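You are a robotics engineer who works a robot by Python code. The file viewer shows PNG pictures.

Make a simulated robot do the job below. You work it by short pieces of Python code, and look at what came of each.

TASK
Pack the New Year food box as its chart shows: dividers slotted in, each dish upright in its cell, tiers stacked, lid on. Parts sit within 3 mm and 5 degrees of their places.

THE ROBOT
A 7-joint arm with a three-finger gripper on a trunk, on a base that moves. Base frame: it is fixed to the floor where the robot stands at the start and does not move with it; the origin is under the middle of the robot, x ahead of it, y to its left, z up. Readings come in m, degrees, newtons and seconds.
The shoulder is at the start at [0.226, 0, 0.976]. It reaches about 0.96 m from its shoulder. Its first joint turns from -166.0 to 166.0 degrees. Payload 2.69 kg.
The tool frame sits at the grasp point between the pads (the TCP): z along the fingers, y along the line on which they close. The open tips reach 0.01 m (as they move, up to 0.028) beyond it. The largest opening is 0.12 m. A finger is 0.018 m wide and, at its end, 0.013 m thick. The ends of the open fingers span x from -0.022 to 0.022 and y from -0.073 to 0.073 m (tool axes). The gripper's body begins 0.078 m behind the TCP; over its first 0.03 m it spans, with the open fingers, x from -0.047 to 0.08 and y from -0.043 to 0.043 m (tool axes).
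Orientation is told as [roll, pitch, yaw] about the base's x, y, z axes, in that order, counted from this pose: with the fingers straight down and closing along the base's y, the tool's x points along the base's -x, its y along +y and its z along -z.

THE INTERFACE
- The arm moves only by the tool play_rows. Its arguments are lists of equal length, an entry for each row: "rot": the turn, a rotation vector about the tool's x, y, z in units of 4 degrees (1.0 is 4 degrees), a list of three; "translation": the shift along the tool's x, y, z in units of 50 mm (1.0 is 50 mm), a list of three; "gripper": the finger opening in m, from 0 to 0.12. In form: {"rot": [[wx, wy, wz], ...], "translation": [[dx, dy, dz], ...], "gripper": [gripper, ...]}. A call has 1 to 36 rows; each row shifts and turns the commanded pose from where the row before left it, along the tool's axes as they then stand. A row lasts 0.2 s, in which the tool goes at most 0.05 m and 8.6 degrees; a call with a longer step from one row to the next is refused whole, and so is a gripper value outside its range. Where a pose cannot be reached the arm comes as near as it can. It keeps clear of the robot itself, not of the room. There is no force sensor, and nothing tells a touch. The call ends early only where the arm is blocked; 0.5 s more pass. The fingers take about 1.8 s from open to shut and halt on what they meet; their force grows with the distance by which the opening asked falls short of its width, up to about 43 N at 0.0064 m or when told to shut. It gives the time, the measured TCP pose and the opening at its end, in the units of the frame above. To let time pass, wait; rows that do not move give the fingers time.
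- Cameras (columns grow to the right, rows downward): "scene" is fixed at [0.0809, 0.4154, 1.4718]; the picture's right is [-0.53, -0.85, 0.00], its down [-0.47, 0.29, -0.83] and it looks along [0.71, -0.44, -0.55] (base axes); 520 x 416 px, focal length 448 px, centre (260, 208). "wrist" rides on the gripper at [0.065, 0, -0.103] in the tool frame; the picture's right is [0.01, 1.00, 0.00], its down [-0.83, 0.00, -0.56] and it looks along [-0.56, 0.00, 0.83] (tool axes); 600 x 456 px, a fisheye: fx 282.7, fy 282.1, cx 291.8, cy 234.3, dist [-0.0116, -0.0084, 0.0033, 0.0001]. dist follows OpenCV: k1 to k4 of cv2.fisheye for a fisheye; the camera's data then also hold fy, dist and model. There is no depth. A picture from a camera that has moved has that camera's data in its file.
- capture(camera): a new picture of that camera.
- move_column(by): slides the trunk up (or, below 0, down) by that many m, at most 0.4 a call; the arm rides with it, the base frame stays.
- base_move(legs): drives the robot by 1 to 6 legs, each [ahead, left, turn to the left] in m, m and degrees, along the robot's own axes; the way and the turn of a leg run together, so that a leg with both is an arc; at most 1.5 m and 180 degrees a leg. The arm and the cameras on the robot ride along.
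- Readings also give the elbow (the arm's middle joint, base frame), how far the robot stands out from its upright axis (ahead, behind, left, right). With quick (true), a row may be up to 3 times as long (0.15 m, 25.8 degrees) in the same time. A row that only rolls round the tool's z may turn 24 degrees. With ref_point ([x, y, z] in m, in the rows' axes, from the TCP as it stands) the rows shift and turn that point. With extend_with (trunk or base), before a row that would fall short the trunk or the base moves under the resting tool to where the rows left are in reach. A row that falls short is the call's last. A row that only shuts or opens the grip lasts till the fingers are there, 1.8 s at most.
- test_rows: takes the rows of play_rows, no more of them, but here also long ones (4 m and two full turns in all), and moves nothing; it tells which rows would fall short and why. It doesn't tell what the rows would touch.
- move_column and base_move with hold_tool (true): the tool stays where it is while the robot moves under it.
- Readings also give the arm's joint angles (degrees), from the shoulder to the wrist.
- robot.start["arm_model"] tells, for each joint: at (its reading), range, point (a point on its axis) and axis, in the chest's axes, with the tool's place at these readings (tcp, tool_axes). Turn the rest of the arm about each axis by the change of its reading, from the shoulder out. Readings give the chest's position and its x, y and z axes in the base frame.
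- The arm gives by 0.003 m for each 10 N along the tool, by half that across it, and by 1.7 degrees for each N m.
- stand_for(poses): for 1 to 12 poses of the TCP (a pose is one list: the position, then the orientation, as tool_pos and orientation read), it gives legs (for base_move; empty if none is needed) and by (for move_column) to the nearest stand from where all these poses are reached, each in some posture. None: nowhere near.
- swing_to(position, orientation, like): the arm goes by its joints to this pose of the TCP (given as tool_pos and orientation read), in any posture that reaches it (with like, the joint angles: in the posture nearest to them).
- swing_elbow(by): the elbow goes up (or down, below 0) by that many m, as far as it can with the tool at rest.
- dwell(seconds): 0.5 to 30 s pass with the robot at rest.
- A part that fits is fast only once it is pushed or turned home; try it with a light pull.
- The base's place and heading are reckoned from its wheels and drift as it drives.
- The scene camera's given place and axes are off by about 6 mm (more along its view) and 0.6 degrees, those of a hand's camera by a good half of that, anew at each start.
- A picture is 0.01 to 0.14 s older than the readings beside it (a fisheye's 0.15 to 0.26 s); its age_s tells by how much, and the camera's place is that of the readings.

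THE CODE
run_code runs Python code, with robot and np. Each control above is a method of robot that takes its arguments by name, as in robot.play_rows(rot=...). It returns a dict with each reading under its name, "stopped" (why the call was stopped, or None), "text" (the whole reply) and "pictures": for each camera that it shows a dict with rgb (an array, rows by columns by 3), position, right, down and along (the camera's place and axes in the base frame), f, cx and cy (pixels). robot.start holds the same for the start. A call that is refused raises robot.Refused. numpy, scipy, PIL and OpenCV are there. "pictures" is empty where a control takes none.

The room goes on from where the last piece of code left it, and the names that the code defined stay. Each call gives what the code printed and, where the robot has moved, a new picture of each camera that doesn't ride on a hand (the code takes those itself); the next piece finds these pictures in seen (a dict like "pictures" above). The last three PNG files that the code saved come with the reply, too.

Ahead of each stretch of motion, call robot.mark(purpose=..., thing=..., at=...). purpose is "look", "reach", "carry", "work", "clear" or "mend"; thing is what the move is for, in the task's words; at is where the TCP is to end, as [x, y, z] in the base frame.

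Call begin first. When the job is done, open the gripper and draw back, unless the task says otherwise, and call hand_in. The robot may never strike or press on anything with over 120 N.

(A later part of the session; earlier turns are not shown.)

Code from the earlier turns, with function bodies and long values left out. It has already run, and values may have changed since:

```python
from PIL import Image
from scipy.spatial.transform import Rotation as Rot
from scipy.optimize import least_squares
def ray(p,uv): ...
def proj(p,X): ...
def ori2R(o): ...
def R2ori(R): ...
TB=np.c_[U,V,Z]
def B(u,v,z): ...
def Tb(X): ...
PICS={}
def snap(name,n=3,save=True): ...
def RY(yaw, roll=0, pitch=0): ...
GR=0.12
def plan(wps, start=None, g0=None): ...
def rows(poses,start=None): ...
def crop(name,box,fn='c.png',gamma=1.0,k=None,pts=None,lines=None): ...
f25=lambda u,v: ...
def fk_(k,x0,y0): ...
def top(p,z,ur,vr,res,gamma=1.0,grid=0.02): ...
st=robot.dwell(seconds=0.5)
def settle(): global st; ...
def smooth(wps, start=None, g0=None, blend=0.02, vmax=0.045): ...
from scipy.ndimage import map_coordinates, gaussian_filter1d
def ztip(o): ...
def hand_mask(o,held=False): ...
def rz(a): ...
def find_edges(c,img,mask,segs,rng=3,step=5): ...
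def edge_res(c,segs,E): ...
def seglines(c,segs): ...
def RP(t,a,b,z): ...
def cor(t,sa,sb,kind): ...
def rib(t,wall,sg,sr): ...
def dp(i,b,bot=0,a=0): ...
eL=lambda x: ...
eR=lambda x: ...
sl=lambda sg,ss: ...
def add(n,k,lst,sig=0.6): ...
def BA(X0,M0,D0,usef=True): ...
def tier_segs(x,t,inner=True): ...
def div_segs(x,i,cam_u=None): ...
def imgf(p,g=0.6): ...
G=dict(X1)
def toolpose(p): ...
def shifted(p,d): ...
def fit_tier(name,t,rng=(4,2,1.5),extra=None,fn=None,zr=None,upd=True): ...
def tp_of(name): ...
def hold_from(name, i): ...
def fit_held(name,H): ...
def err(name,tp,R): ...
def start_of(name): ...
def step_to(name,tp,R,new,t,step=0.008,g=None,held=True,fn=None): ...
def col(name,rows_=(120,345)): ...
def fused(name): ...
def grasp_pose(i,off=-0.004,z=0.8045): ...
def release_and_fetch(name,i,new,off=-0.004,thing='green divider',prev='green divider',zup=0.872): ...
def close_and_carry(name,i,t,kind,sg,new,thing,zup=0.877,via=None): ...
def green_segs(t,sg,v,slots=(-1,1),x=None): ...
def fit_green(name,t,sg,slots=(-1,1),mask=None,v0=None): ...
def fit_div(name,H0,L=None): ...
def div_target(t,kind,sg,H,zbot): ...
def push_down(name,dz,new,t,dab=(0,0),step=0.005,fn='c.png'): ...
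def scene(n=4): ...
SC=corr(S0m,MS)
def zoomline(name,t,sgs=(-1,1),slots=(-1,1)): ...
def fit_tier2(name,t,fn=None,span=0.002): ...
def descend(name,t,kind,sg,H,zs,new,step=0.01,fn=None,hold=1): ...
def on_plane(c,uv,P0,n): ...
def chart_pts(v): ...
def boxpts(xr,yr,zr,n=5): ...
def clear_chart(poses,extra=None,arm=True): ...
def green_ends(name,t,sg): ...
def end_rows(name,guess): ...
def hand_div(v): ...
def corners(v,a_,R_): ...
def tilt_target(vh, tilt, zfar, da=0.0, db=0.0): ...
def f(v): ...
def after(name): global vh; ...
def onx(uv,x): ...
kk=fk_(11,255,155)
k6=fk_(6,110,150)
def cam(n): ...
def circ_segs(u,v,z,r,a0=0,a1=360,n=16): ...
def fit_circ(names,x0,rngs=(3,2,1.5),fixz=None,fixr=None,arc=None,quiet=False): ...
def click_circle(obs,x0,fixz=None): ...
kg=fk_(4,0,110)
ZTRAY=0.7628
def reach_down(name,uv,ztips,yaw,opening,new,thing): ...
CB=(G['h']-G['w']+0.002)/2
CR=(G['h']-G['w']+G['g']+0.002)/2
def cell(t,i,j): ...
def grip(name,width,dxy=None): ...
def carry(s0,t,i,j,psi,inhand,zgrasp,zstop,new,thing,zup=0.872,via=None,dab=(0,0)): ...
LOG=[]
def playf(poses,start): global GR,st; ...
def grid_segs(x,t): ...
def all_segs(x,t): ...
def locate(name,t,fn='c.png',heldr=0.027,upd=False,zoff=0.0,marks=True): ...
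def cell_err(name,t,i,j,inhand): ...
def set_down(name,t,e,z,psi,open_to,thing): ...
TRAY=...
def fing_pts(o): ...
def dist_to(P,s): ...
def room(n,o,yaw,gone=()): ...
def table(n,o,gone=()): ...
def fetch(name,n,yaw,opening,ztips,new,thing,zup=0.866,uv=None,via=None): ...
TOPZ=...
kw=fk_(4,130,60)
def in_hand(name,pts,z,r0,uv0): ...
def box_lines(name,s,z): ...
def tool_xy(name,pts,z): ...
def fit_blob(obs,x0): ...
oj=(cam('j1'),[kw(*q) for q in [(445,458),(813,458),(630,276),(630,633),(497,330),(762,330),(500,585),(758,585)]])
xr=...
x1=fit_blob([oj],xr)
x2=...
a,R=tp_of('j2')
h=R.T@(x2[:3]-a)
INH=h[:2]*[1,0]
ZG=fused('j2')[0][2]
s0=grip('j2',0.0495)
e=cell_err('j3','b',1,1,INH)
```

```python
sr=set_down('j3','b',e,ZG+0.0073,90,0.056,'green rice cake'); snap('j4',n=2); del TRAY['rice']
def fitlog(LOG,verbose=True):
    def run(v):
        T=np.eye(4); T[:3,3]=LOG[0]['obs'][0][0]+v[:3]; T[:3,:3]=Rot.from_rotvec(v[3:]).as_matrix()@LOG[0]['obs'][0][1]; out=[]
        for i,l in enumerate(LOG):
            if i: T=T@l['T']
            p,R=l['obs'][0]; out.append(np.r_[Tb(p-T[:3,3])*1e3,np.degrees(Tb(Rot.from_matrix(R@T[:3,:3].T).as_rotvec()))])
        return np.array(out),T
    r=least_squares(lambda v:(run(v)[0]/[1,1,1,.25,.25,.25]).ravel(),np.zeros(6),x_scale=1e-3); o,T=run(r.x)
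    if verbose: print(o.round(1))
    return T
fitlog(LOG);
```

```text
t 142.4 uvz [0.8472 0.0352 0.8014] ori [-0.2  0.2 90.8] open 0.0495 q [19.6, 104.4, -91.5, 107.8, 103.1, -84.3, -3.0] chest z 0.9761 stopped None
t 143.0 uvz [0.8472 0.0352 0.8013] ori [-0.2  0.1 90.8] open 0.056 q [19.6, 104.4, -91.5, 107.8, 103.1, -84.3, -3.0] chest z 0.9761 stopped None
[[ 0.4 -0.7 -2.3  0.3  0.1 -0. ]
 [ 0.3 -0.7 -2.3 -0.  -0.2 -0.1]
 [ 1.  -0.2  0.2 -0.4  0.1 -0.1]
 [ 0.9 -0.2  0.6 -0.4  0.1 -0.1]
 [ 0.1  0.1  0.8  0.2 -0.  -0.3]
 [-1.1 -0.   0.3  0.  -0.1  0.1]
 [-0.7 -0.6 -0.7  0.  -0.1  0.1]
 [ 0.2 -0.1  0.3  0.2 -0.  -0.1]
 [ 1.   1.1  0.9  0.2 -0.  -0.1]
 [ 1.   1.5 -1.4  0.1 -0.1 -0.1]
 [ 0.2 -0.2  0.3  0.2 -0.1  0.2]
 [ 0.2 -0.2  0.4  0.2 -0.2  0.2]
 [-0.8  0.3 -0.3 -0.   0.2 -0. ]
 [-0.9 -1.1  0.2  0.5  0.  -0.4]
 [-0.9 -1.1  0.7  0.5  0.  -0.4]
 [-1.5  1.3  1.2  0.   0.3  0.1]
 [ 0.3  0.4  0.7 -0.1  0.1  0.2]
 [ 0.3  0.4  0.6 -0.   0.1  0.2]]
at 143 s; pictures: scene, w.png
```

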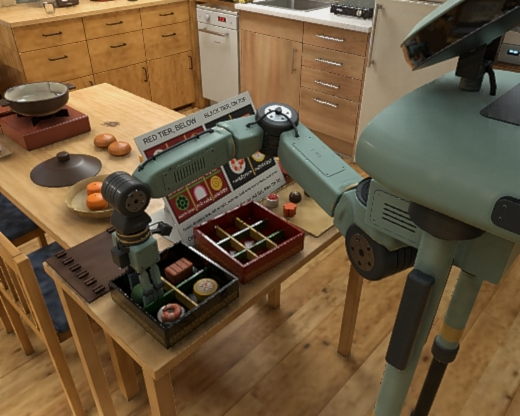

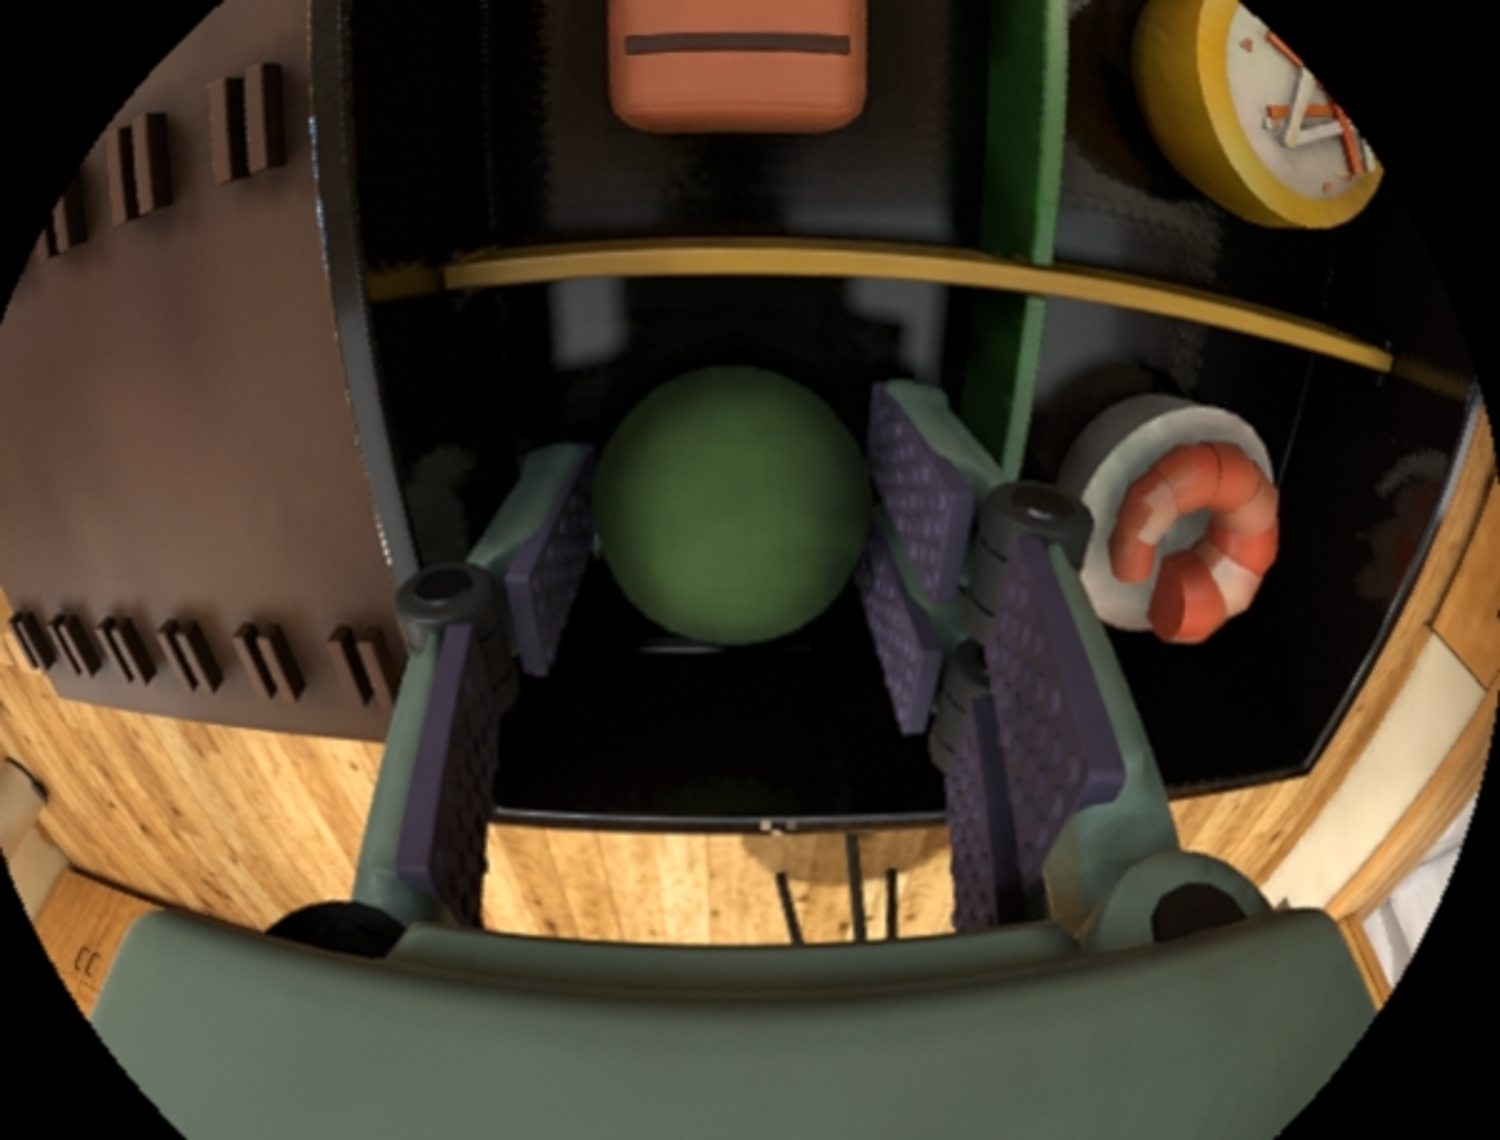

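```python
def cmd():
    T=fitlog(LOG[-30:],False); return T[:3,3].copy(),T[:3,:3].copy()
def fetch(n,yaw,opening,ztips,new,thing,zup=0.866,uv=None,via=None):
    s0=cmd(); p,R=s0; uv=TRAY[n][:2] if uv is None else uv; tp=B(uv[0],uv[1],ztips+ztip(opening)); Rt=RY(yaw)
    robot.mark(purpose='reach',thing=thing,at=tp.tolist())
    y0=R2ori(TB.T@R)[2]; y0=YAW+((y0-YAW+180)%360-180); f=lambda s:RY(y0+(yaw-y0)*s)
    P_=smooth([(np.r_[p[:2],0.85],R,GR),(np.r_[p[:2],zup],f(0.04),GR)]+(via or [])+[(np.r_[(p[:2]+tp[:2])/2,zup],f(0.5),(GR+opening)/2),(np.r_[tp[:2],zup-0.004],f(0.97),opening),(np.r_[tp[:2],max(0.838,tp[2])],Rt,opening)],s0,blend=0.016)
    if tp[2]<0.837: P_+=plan([(tp,Rt,opening,0.018)],P_[-1][:2],opening)
    g=clear_chart(P_,arm=False); assert g>0.015
    tr=robot.test_rows(**rows(P_,s0))['text']; assert 'every row' in tr,tr
    playf(P_,s0); settle(); snap(new,n=2,save=False); globals()['YAW']=yaw
    s=TRAY[n]; L_=seglines(cam(new),circ_segs(s[0],s[1],TOPZ[n],s[2],n=36)) if len(s)==3 else box_lines(new,s,ZTRAY)
    crop(new,(170,100,420,330),'w.png',0.8,k=5,lines=L_)
kw=fk_(5,170,100); YAW=91
G['ru'],G['rv'],G['ry']=0.8102,-0.2467,-5.25
# roe cup from the earlier pictures
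x=click_circle([('a1',[k6(*q) for q in [(1180,760),(1320,762),(1250,708)]]),('g1',[f25(*q) for q in [(758,806),(860,801),(808,773)]]),('g2',[f25(*q) for q in [(760,922),(877,914),(818,890)]]),('d4',[fk_(8,40,170)(*q) for q in [(492,1075),(570,1024),(680,1066),(770,1175)]])],[0.899,-0.434,0.7885,0.018])
TRAY['roe']=(x[0],x[1],x[3]); TOPZ['roe']=x[2]
fetch('roe',10,0.05,x[2]-0.0055,'k1','salmon roe')
```

```text
[ 0.898  -0.4339  0.7892  0.0181] D 36.2 rms 0.8 mm
chart gap: hand 0.025 
t 146.7 uvz [ 0.8967 -0.433   0.8097] ori [ 0.3  0.1 10. ] open 0.0501 q [78.0, 100.5, -87.5, 106.3, 101.1, -89.3, 18.9] chest z 0.9763 stopped None
t 147.2 uvz [ 0.8966 -0.4329  0.81  ] ori [ 0.3  0.1 10. ] open 0.0501 q [78.0, 100.6, -87.5, 106.4, 101.1, -89.4, 18.9] chest z 0.9763 stopped None
w.png k 5 origin 170 100
at 147 s; pictures: scene, w.png
```

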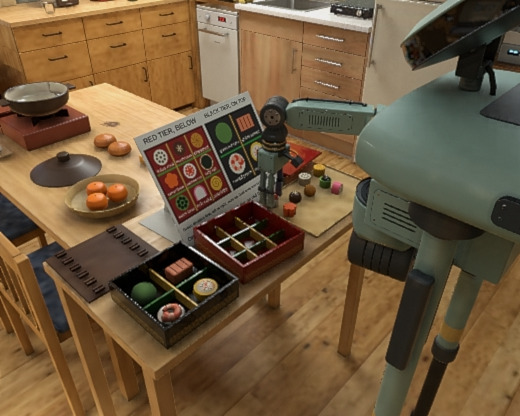

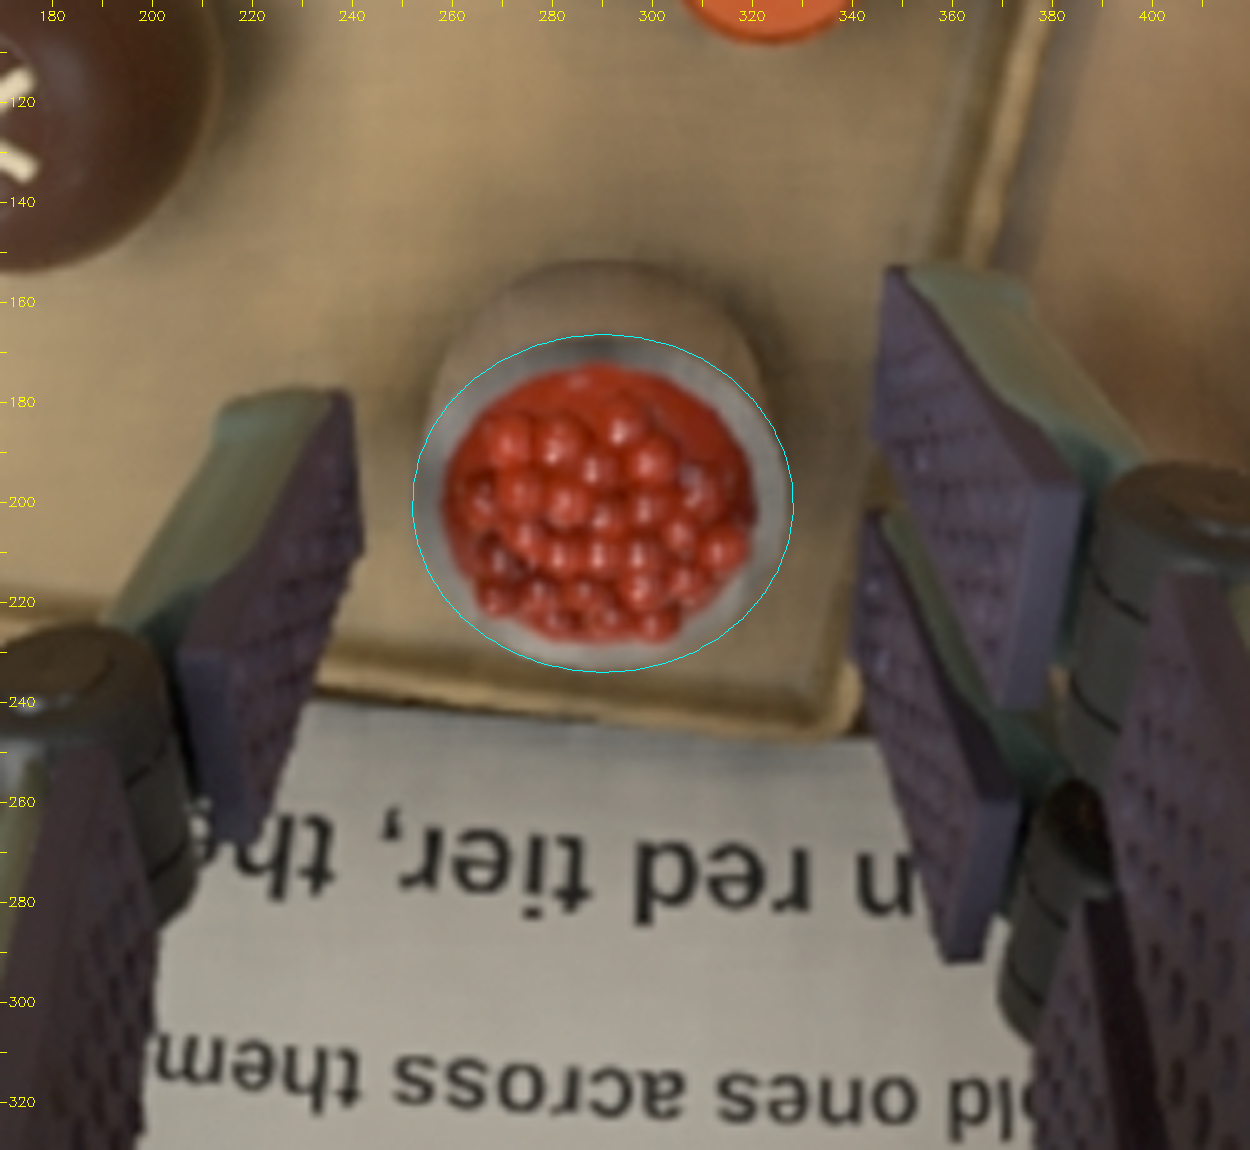

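```python
def grip(width,dxy=None,dz=0.0,dyaw=0.0):
    s0=cmd(); p,R=s0; P_=[]
    if dxy is not None or dz or dyaw:
        p=p+R@np.r_[dxy if dxy is not None else (0,0),0]+[0,0,dz]; R=rz(dyaw)@R; P_=[(p,R,GR),(p,R,GR)]
    playf(P_+[(p,R,width),(p,R,width)],s0); return p,R
def carry(t,i,j,psi,inhand,zstop,new,thing,zup=0.875,dab=(0,0)):
    s0=cmd(); p,R=s0; yaw=G[t+'y']+psi; Rt=ori2R([0,0,yaw]); c=cell(t,i,j)+rz(G[t+'y'])@np.r_[dab,0]-Rt@np.r_[inhand,0]; c[2]=zstop; tp=TB@c; Rt=TB@Rt
    robot.mark(purpose='carry',thing=thing,at=tp.tolist())
    y0=R2ori(TB.T@R)[2]; y0=YAW+((y0-YAW+180)%360-180); f=lambda s:RY(y0+(yaw-y0)*s)
    P_=smooth([(np.r_[p[:2],p[2]+0.03],R,GR),(np.r_[p[:2],zup],f(0.08),GR),(np.r_[(p[:2]+tp[:2])/2,zup],f(0.5),GR),(np.r_[tp[:2],zup],f(0.97),GR),(np.r_[tp[:2],0.852],Rt,GR)],s0,blend=0.016)
    P_+=plan([(tp,Rt,GR,0.015)],P_[-1][:2])
    g=clear_chart(P_,arm=False); assert g>0.015
    tr=robot.test_rows(**rows(P_,s0))['text']; assert 'every row' in tr,tr
    playf(P_,s0); settle(); snap(new,n=2,save=False); globals()['YAW']=yaw
    locate(new,t,heldr=0.02); return cell_err(new,t,i,j,inhand)
h,D=in_hand('k1',[(415,503),(787,503),(602,333),(602,668)],0.7892,0.018,TRAY['roe'])
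INH=h[:2]*[1,0]; ZG=cmd()[0][2]
grip(D-0.003); assert st['opening']>D-0.0025
ZREL=0.7951+0.0015+0.0269
e=carry('r',0,0,0,INH,ZREL,'k2','salmon roe')
```

```text
[ 0.8977 -0.4341  0.7892  0.0178] D 35.6 rms 0.1 mm
in hand mm [-1.  -1.3 21.1]
t 148.4 uvz [ 0.8966 -0.4329  0.81  ] ori [ 0.3  0.1 10. ] open 0.0355 q [78.0, 100.6, -87.5, 106.4, 101.1, -89.4, 18.9] chest z 0.9763 stopped None
chart gap: hand 0.037 
t 150.8 uvz [ 0.8079 -0.2464  0.8234] ori [ 0.1  0.1 -5.3] open 0.0355 q [69.4, 106.5, -82.6, 130.9, 107.5, -84.8, 67.2] chest z 0.9761 stopped None
t 151.3 uvz [ 0.8081 -0.2464  0.8238] ori [ 0.2  0.1 -5.3] open 0.0355 q [69.5, 106.5, -82.5, 130.9, 107.5, -84.8, 67.2] chest z 0.9762 stopped None
tier r [ 0.8112 -0.2488 -5.3022] dz -0.0007 score 289/367 vs kept [ 0.001  -0.0021 -0.0522]
c.png k 3 origin 50 0
dish off the cell centre (a,b) mm [-2.1  1.1] tcp z 0.8238 ori [-0.01  0.06  0.14]
at 151 s; pictures: scene, c.png
```

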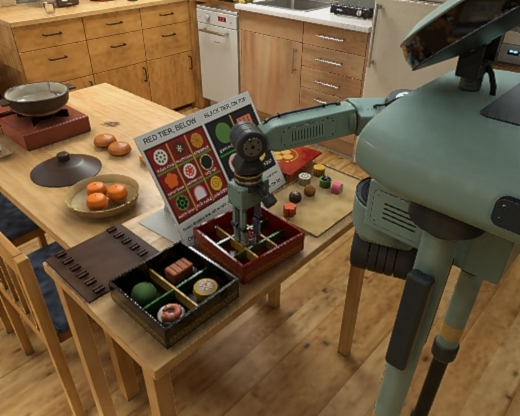

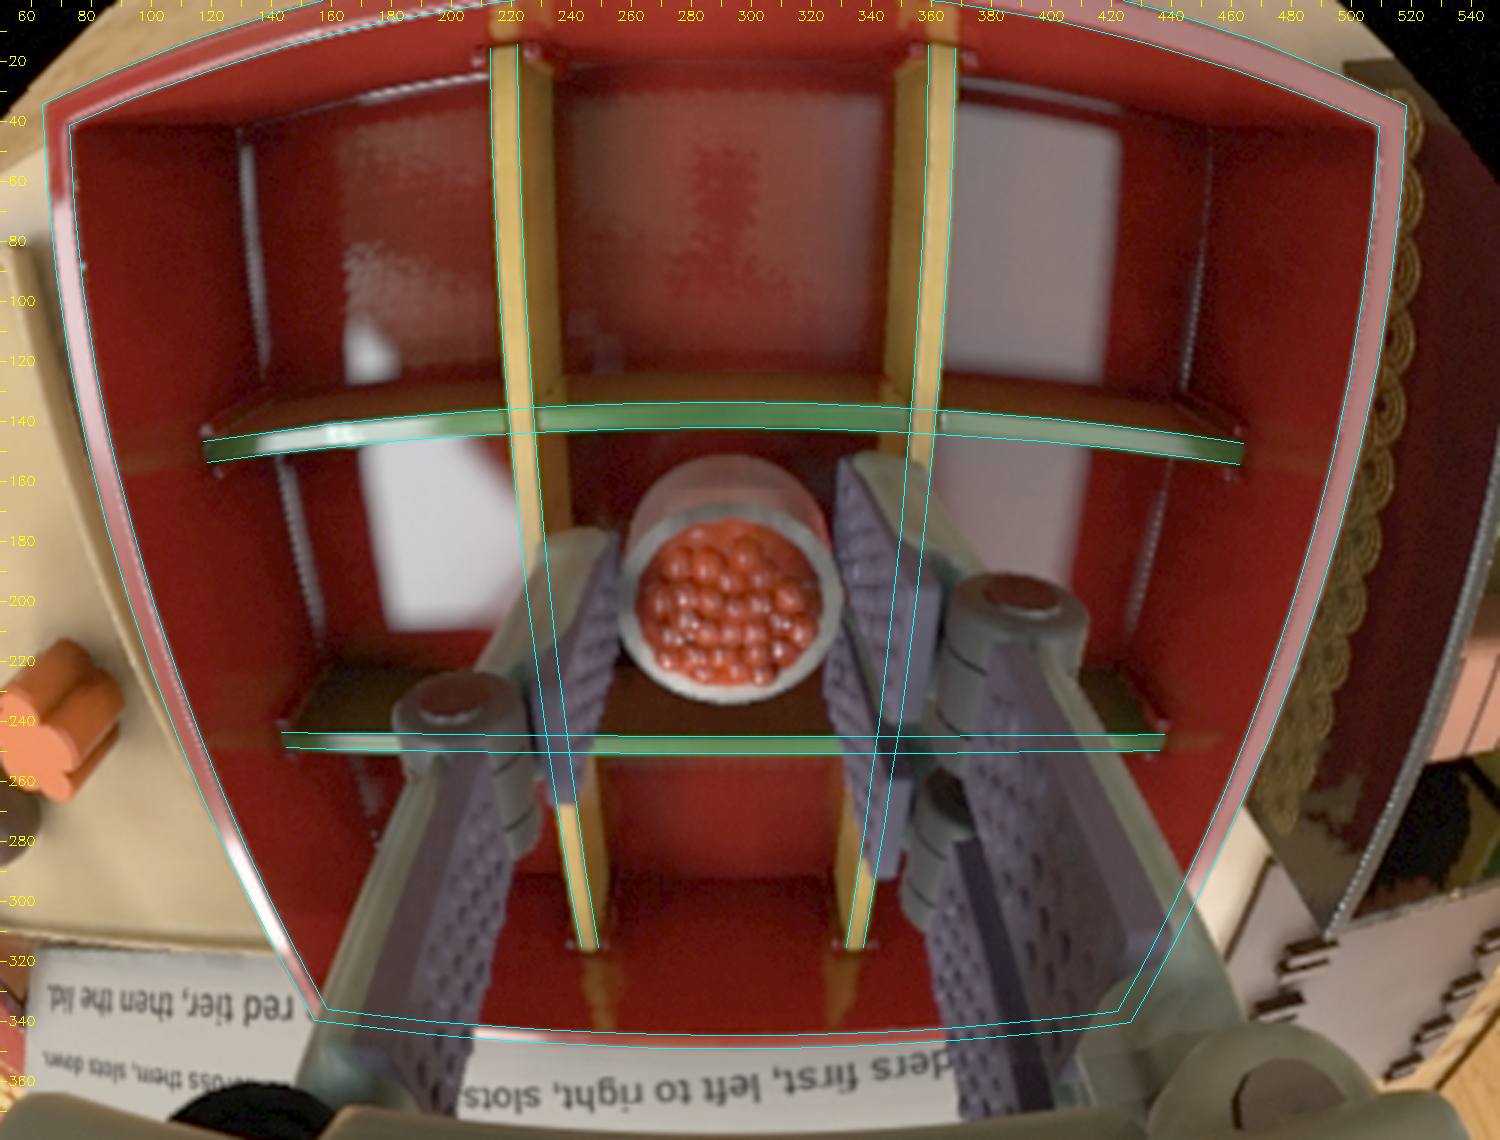

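```python
def let_go(name,t,e,dz,open_to,thing,new):
    s0=cmd(); p,R=s0; y=PICS[name]['tier']; P_=[]
    if np.linalg.norm(e)>0.0012 or abs(dz)>0.0009:
        tp=p+TB@rz(y[t+'y'])@np.r_[-e,0]+[0,0,dz]; n=max(1,int(np.ceil(abs(dz)/0.008)))
        P_=[(np.r_[tp[:2],p[2]+dz*(k+1)/n],R,GR) for k in range(n)]+[(tp,R,GR)]; playf(P_,s0); p=tp
    robot.mark(purpose='clear',thing=thing,at=[p[0],p[1],0.866]); playf([(p,R,open_to),(p,R,open_to)],(p,R)); snap(new,n=2,save=False)
    crop(new,(170,100,420,330),'w.png',0.8,k=5)
    for k in 'uvy': G[t+k]=0.65*G[t+k]+0.35*y[t+k]
let_go('k2','r',e,-0.0007,0.0405,'salmon roe','k3'); del TRAY['roe']
```

```text
t 151.9 uvz [ 0.8105 -0.2478  0.8257] ori [ 0.2  0.1 -5.3] open 0.0355 q [69.5, 106.4, -82.7, 130.5, 107.3, -84.9, 66.7] chest z 0.9762 stopped None
t 152.7 uvz [ 0.8105 -0.2479  0.8257] ori [ 0.2  0.1 -5.3] open 0.0403 q [69.5, 106.4, -82.7, 130.5, 107.3, -84.9, 66.7] chest z 0.9762 stopped None
w.png k 5 origin 170 100
at 153 s; pictures: scene, w.png
```

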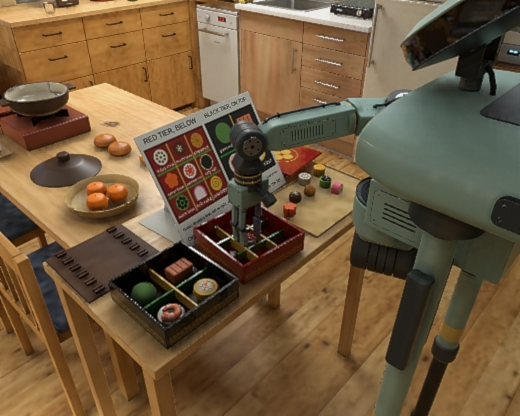

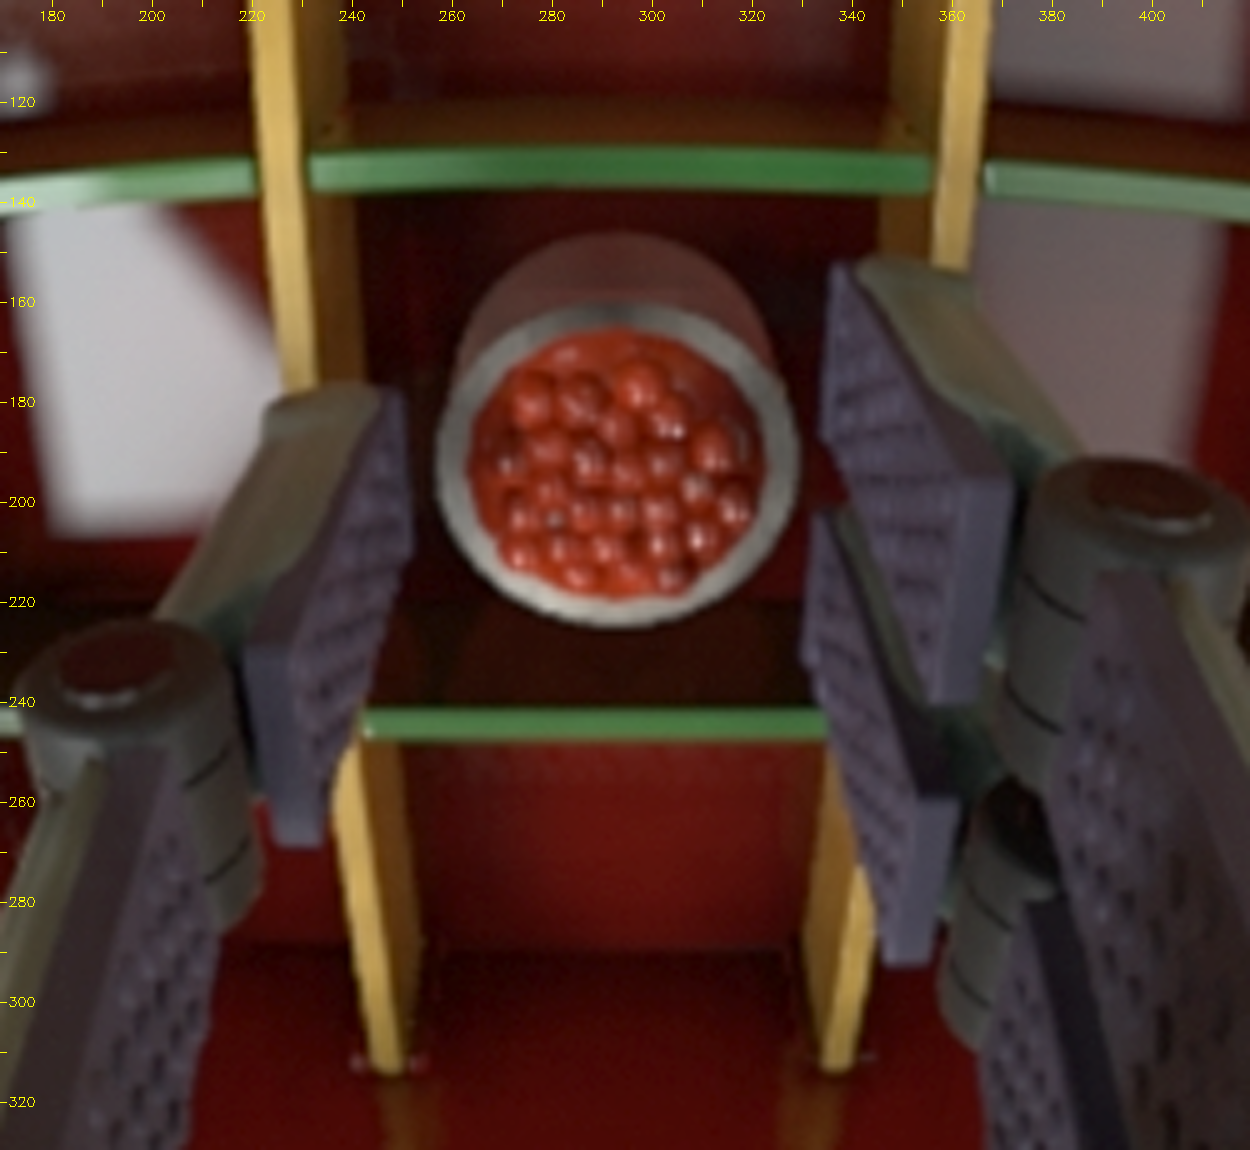

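```python
def placed(name,t,i,j,pts,z,r0):
    y=locate(name,t,heldr=0.02,fn=None); c=cell(t,i,j); x=click_circle([(name,[kw(*q) for q in pts])],[c[0],c[1],z,r0],z); k=CB if t=='b' else CR
    print('stands off centre mm',((((x[:3]-[y[t+'u'],y[t+'v'],0])@rz(y[t+'y']))[:2]-[i*k,j*k])*1e3).round(1))
placed('k3','r',0,0,[(434,462),(801,462),(617,302),(617,629)],0.7962,0.018)
Image.fromarray(np.hstack([top(cam(n),0.7916,(0.80,0.87),(-0.467,-0.397),0.00015,0.8,0.01) for n in('g1','g2','k1')])).save('c.png')
crop('g2',(200,290,290,365),'d.png',0.6,k=14)
crop('j2',(230,330,300,380),'e.png',0.7,k=14)
```

```text
tier r [ 0.8118 -0.2476 -5.3738] dz -0.0005 score 295/362 vs kept [ 0.0013 -0.0002 -0.1055]
[ 0.8114 -0.2476  0.7962  0.0181] D 36.1 rms 0.1 mm
stands off centre mm [-0.4  0. ]
d.png k 14 origin 200 290
e.png k 14 origin 230 330
at 153 s; pictures: c.png, d.png, e.png
```

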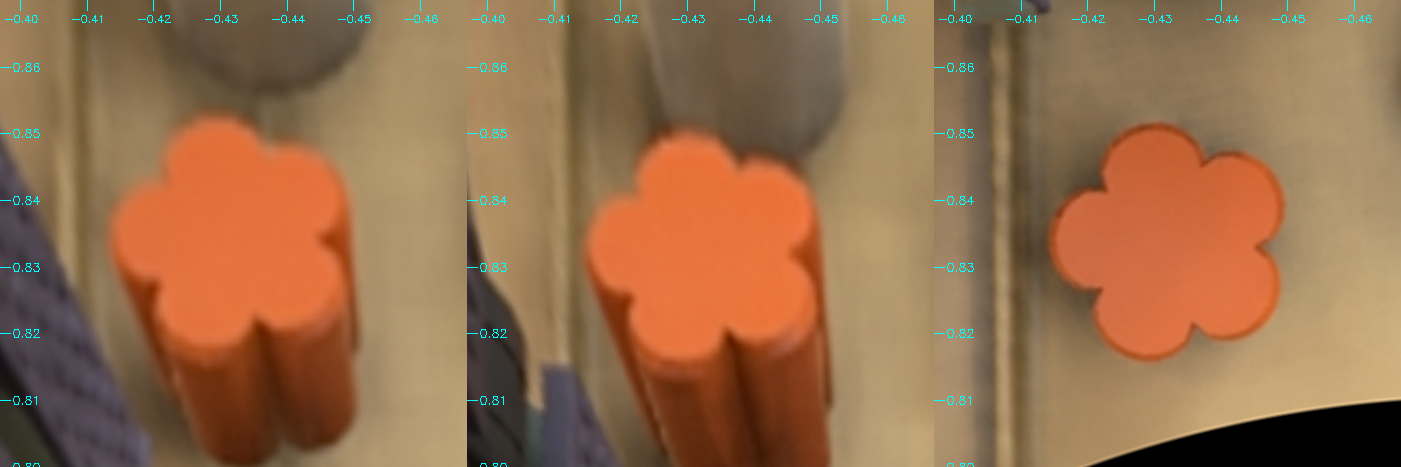

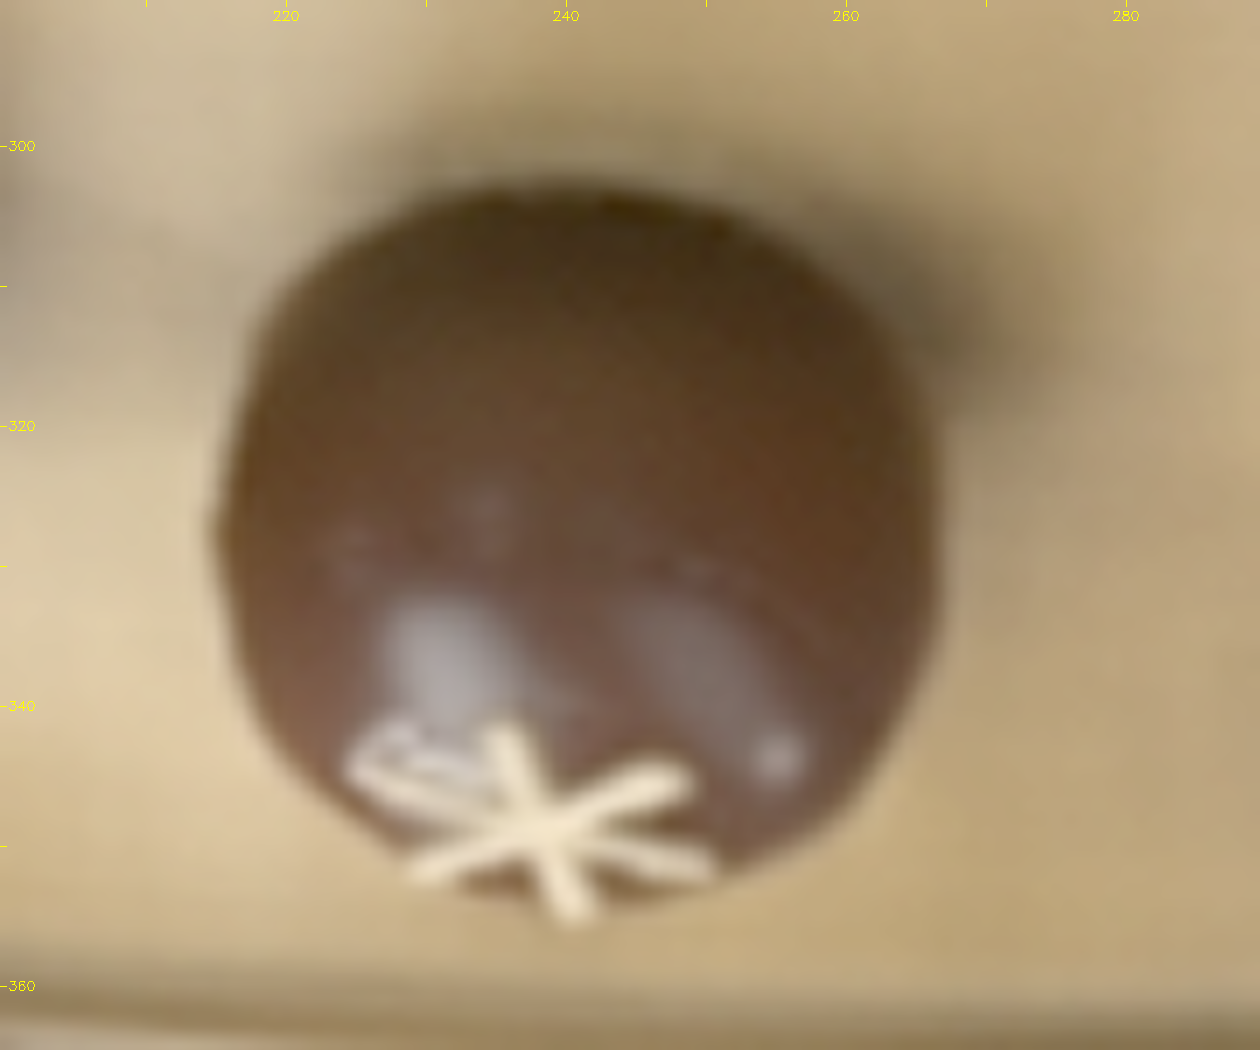

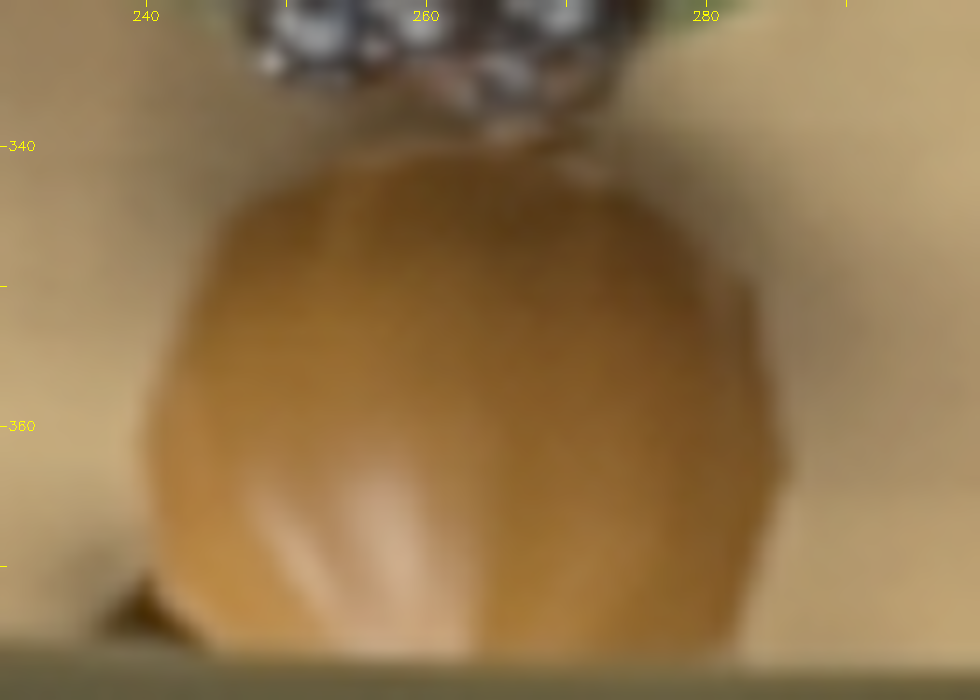

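```python
TRAY['carrot']=(0.8334,-0.4326,0.0184)
fetch('carrot',34,0.049,0.7916-0.0048,'l1','carrot flower',uv=np.array([0.8334,-0.4326])-0.001*np.array([-np.sin(np.radians(34)),np.cos(np.radians(34))]))
```

```text
chart gap: hand 0.072 
t 155.1 uvz [ 0.8334 -0.434   0.8115] ori [ 0.1  0.  34.1] open 0.0486 q [86.8, 94.3, -81.4, 118.0, 97.9, -95.6, -1.9] chest z 0.9756 stopped None
t 155.6 uvz [ 0.8335 -0.434   0.8119] ori [ 0.   0.  34.1] open 0.0486 q [86.8, 94.3, -81.4, 118.0, 97.9, -95.6, -1.9] chest z 0.9756 stopped None
w.png k 5 origin 170 100
at 156 s; pictures: scene, w.png
```

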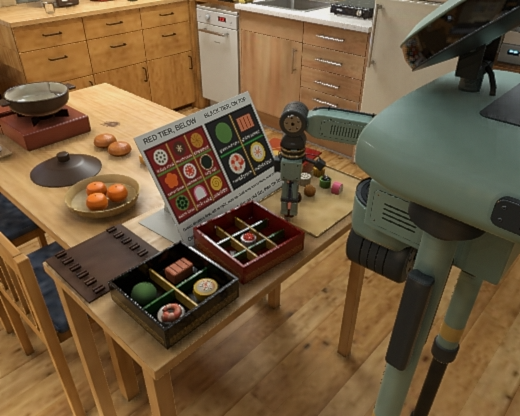

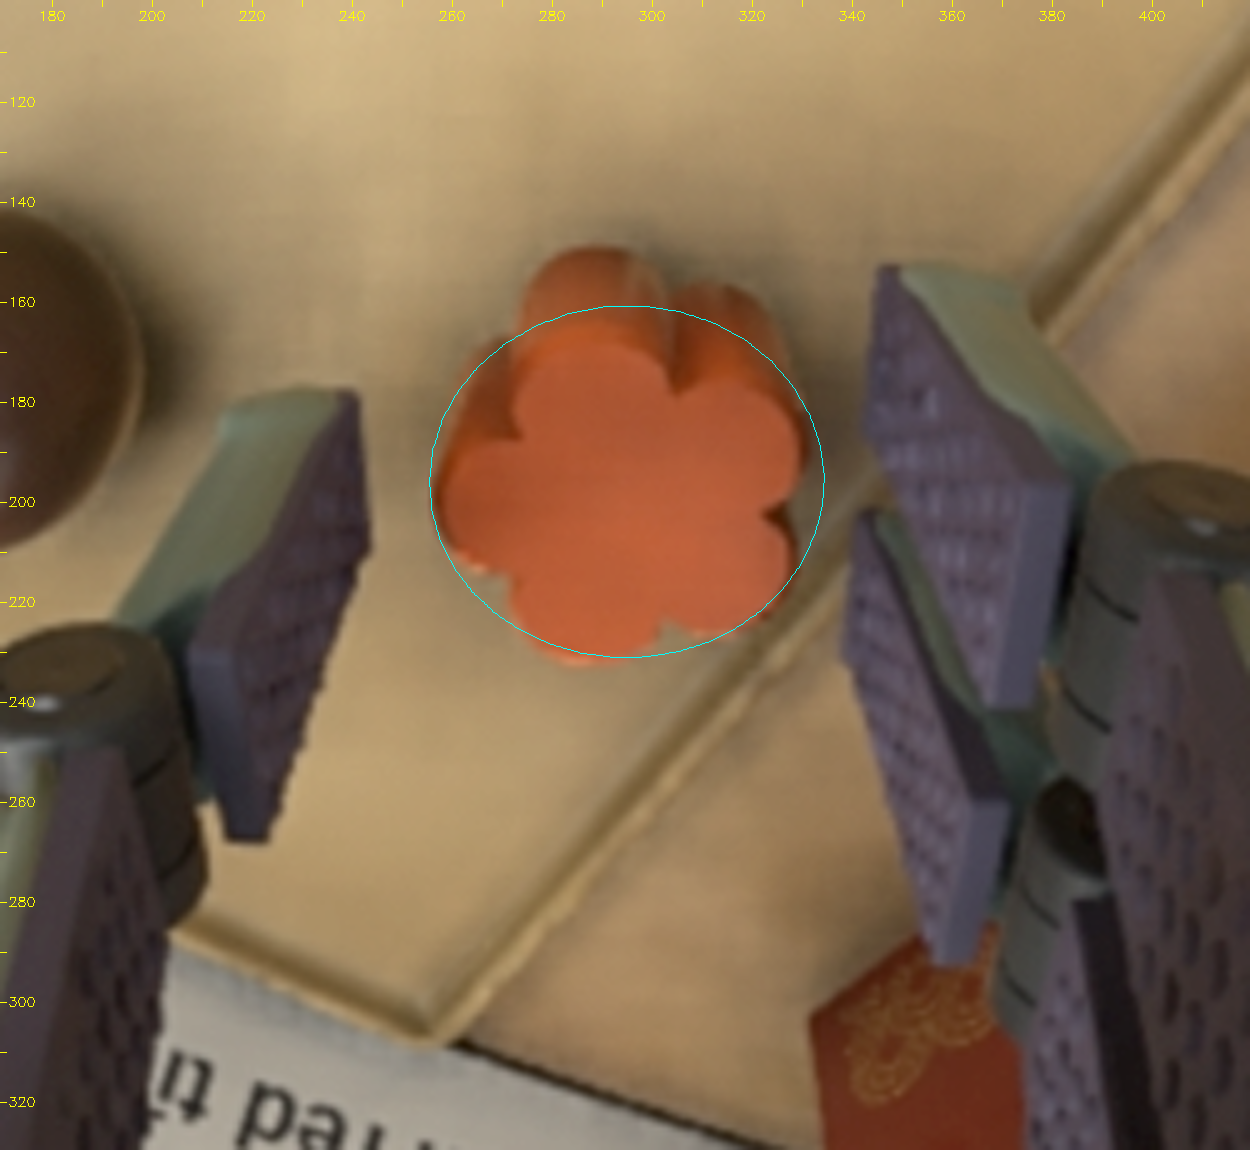

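```python
Q=tool_xy('l1',[(522,438),(675,398),(762,515),(660,620),(508,572),(436,503),(803,450)],0.7916); print((Q*1e3).round(1))
INH=np.array([Q[:5,0].mean(),0.001]); D=Q[6,1]-Q[5,1]; print(INH,D)
grip(0.0318); assert st['opening']>0.0325
e=carry('r',0,1,90,INH,ZREL-0.0005,'l2','carrot flower')
```

```text
[[  7.1  -8.4  20. ]
 [ 11.1   5.4  20. ]
 [ -0.8  13.9  20. ]
 [-12.5   4.5  20. ]
 [ -7.  -10.2  20. ]
 [  0.5 -16.7  20. ]
 [  6.   17.4  20. ]]
[-0.0004  0.001 ] 0.03409709458209194
t 156.5 uvz [ 0.8335 -0.434   0.8119] ori [ 0.   0.  34.1] open 0.0328 q [86.8, 94.3, -81.4, 117.9, 97.9, -95.6, -1.9] chest z 0.9756 stopped None
chart gap: hand 0.067 
t 159.2 uvz [ 0.8171 -0.1849  0.8239] ori [-0.2 -0.1 84.7] open 0.0328 q [57.4, 97.5, -79.5, 128.8, 102.4, -93.3, -12.0] chest z 0.9767 stopped None
t 159.7 uvz [ 0.8171 -0.1848  0.8243] ori [-0.2 -0.1 84.7] open 0.0328 q [57.4, 97.6, -79.4, 128.8, 102.4, -93.3, -12.0] chest z 0.9766 stopped None
tier r [ 0.8114 -0.2475 -5.2248] dz 0.0002 score 323/409 vs kept [ 0.0008 -0.      0.0435]
c.png k 3 origin 50 0
dish off the cell centre (a,b) mm [-0.4 -0.4] tcp z 0.8238 ori [-0.23 -0.06 90.13]
at 160 s; pictures: scene, c.png
```

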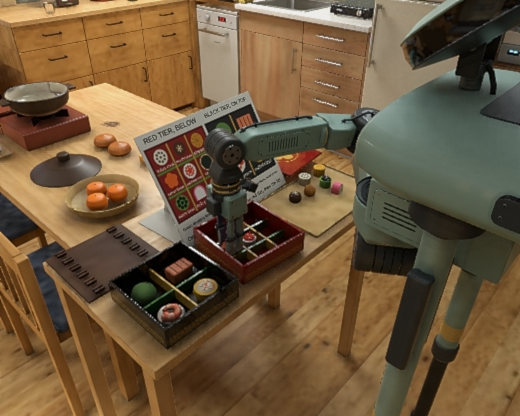

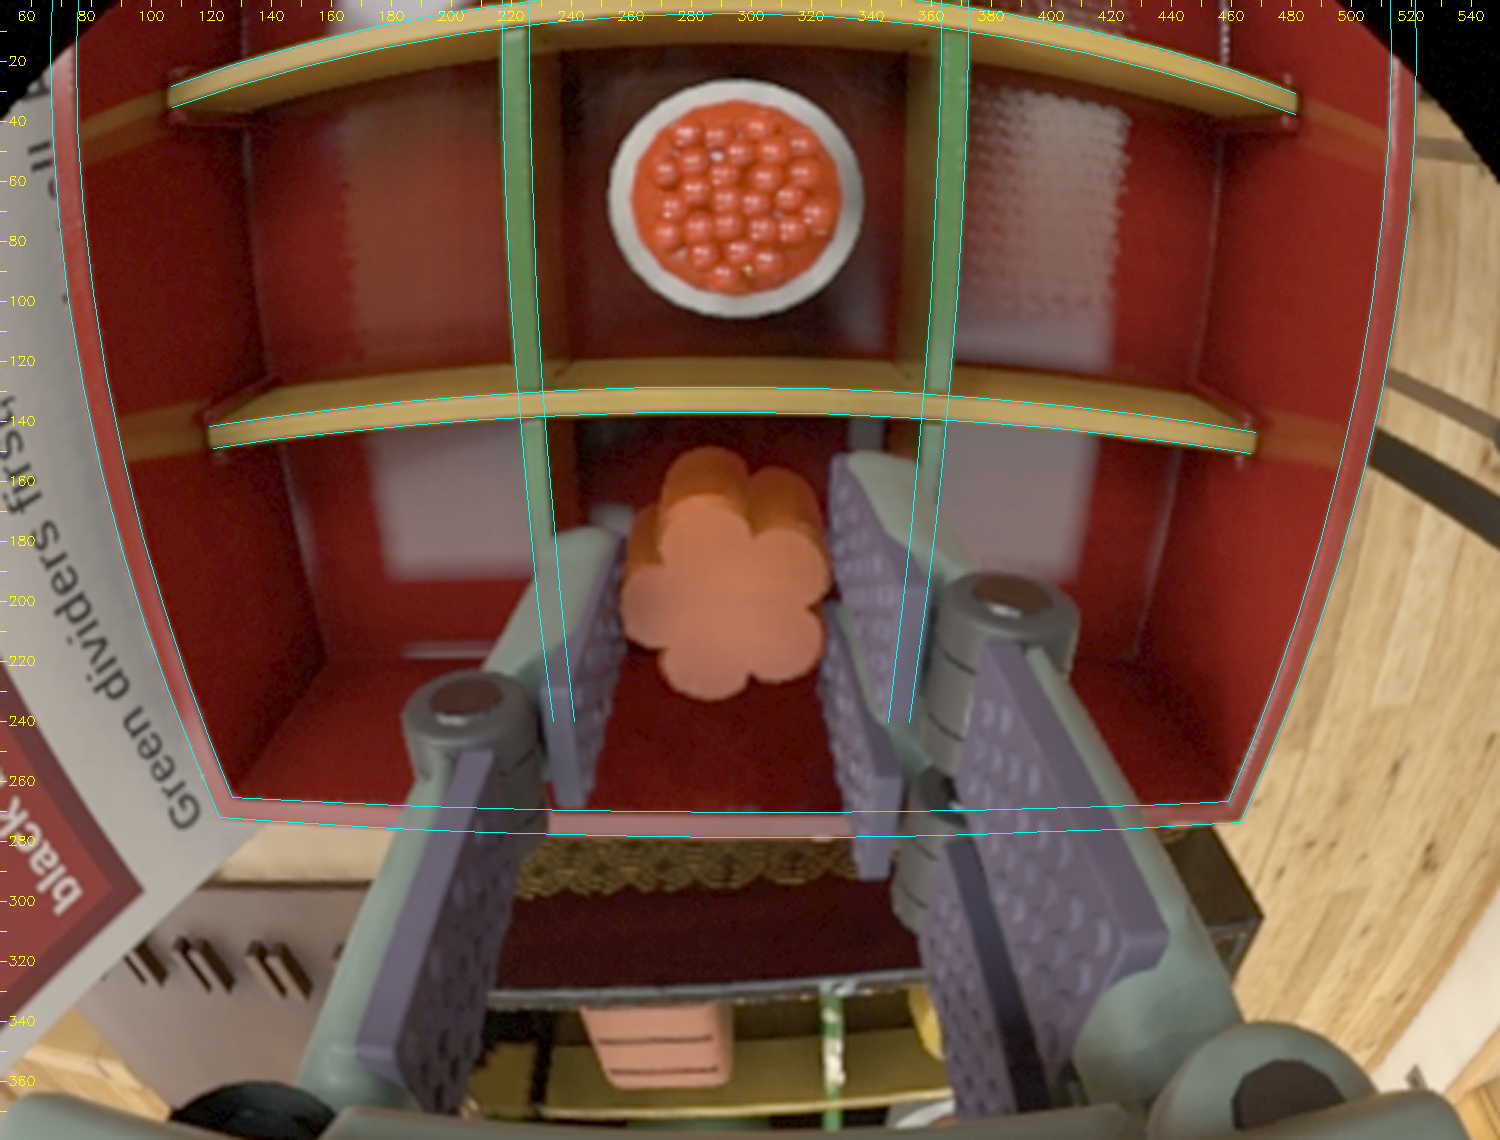

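```python
let_go('l2','r',e,0,0.039,'carrot flower','l3'); del TRAY['carrot']
def outline(name,uv,zc,r,n=40):
    c=cam(name); X=B(uv[0],uv[1],zc); q=proj(c,X)[0]; rad=r/np.linalg.norm(X-c['position'])*282; img=imgf(PICS[name],0.7); mask=hand_mask(PICS[name]['open']); out=[]
    for a in np.linspace(0,2*np.pi,n,endpoint=False):
        s=np.arange(0.72*rad,1.35*rad,0.25); P=q+s[:,None]*[np.cos(a),np.sin(a)]
        if P.min()<2 or P[:,0].max()>597 or P[:,1].max()>452 or mask[P[:,1].astype(int),P[:,0].astype(int)].any(): continue
        pr=np.stack([map_coordinates(img[...,k],[P[:,1],P[:,0]],order=1) for k in range(3)],1); g=gaussian_filter1d(pr[:,1]+pr[:,2],2.5,order=1,mode='nearest'); out.append(P[np.argmax(g)])
    return np.array(out)
def fit_profile(obs,uv,hs,rs):
    zz=np.linspace(0,1,60); ns=list(obs); nh=len(hs)
    def f(v):
        r=v[:nh]; H_=v[nh]; out=[]
        for i,n in enumerate(ns):
            c=cam(n); o=Tb(c['position']); d=Tb(ray(c,obs[n])); ctr=np.array(uv)+v[nh+1:nh+3]+v[nh+3+2*i:nh+5+2*i]; z=ZTRAY+zz*H_
            P=o[:2]+d[:,None,:2]*((z-o[2])[None,:,None]/d[:,None,2:3]); out.append((np.linalg.norm(P-ctr,axis=2)-np.interp(zz,hs,r)).min(1)*np.abs(d[:,2])**.5/0.0004)
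        out=np.concatenate(out); return np.r_[np.sign(out)*np.sqrt(2*np.log1p(out**2/2)),v[nh+3:]/0.001,(r-rs[:nh])/0.003,np.diff(r,2)/0.004]
    v=least_squares(f,np.r_[rs,0,0,np.zeros(2*len(ns))],x_scale=1e-3).x
    print('centre',np.array(uv)+v[nh+1:nh+3],'H %.1f'%(v[nh]*1e3),[(round(h_*v[nh]*1e3,1),round(2e3*r,1)) for h_,r in zip(hs,v[:nh])]); return np.array(uv)+v[nh+1:nh+3]
ob={n:outline(n,(0.867,-0.497),0.776,0.017) for n in('g1','g2','k1','l1','a2','d4','d3')}; ob={k:v for k,v in ob.items() if len(v)>10}; print({k:len(v) for k,v in ob.items()})
um=fit_profile(ob,(0.867,-0.497),[0,.2,.4,.6,.75,.9,1],np.array([.014,.0165,.0172,.0168,.015,.011,.005,0.028]))
oc={n:outline(n,(0.856,-0.551),0.778,0.017) for n in('h1','j1','a2','a1','l1','k1')}; oc={k:v for k,v in oc.items() if len(v)>10}; print({k:len(v) for k,v in oc.items()})
uc=fit_profile(oc,(0.856,-0.551),[0,.2,.4,.55,.7,.85,1],np.array([.012,.016,.017,.016,.013,.008,.001,0.034]))
crop('j1',(220,295,300,380),'c.png',0.7,k=12,pts=oc['j1']); crop('h1',(315,245,395,330),'d.png',0.7,k=12,pts=oc.get('h1'))
```

```text
t 160.4 uvz [ 0.8171 -0.1848  0.8243] ori [-0.2 -0.1 84.7] open 0.0389 q [57.4, 97.6, -79.4, 128.8, 102.4, -93.3, -12.0] chest z 0.9766 stopped None
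w.png k 5 origin 170 100
{'g1': 40, 'g2': 30, 'k1': 40, 'l1': 33, 'a2': 26, 'd4': 40, 'd3': 40}
centre [ 0.8685 -0.4978] H 29.0 [(np.float64(0.0), np.float64(33.4)), (np.float64(5.8), np.float64(37.1)), (np.float64(11.6), np.float64(37.6)), (np.float64(17.4), np.float64(34.8)), (np.float64(21.8), np.float64(31.6)), (np.float64(26.1), np.float64(21.0)), (np.float64(29.0), np.float64(13.6))]
{'h1': 21, 'j1': 40, 'a2': 40, 'a1': 40, 'l1': 40, 'k1': 40}
centre [ 0.8556 -0.5507] H 38.7 [(np.float64(0.0), np.float64(22.0)), (np.float64(7.7), np.float64(33.9)), (np.float64(15.5), np.float64(35.1)), (np.float64(21.3), np.float64(33.6)), (np.float64(27.1), np.float64(22.3)), (np.float64(32.9), np.float64(8.9)), (np.float64(38.7), np.float64(7.1))]
c.png k 12 origin 220 295
d.png k 12 origin 315 245
at 160 s; pictures: scene, w.png, c.png, d.png
```

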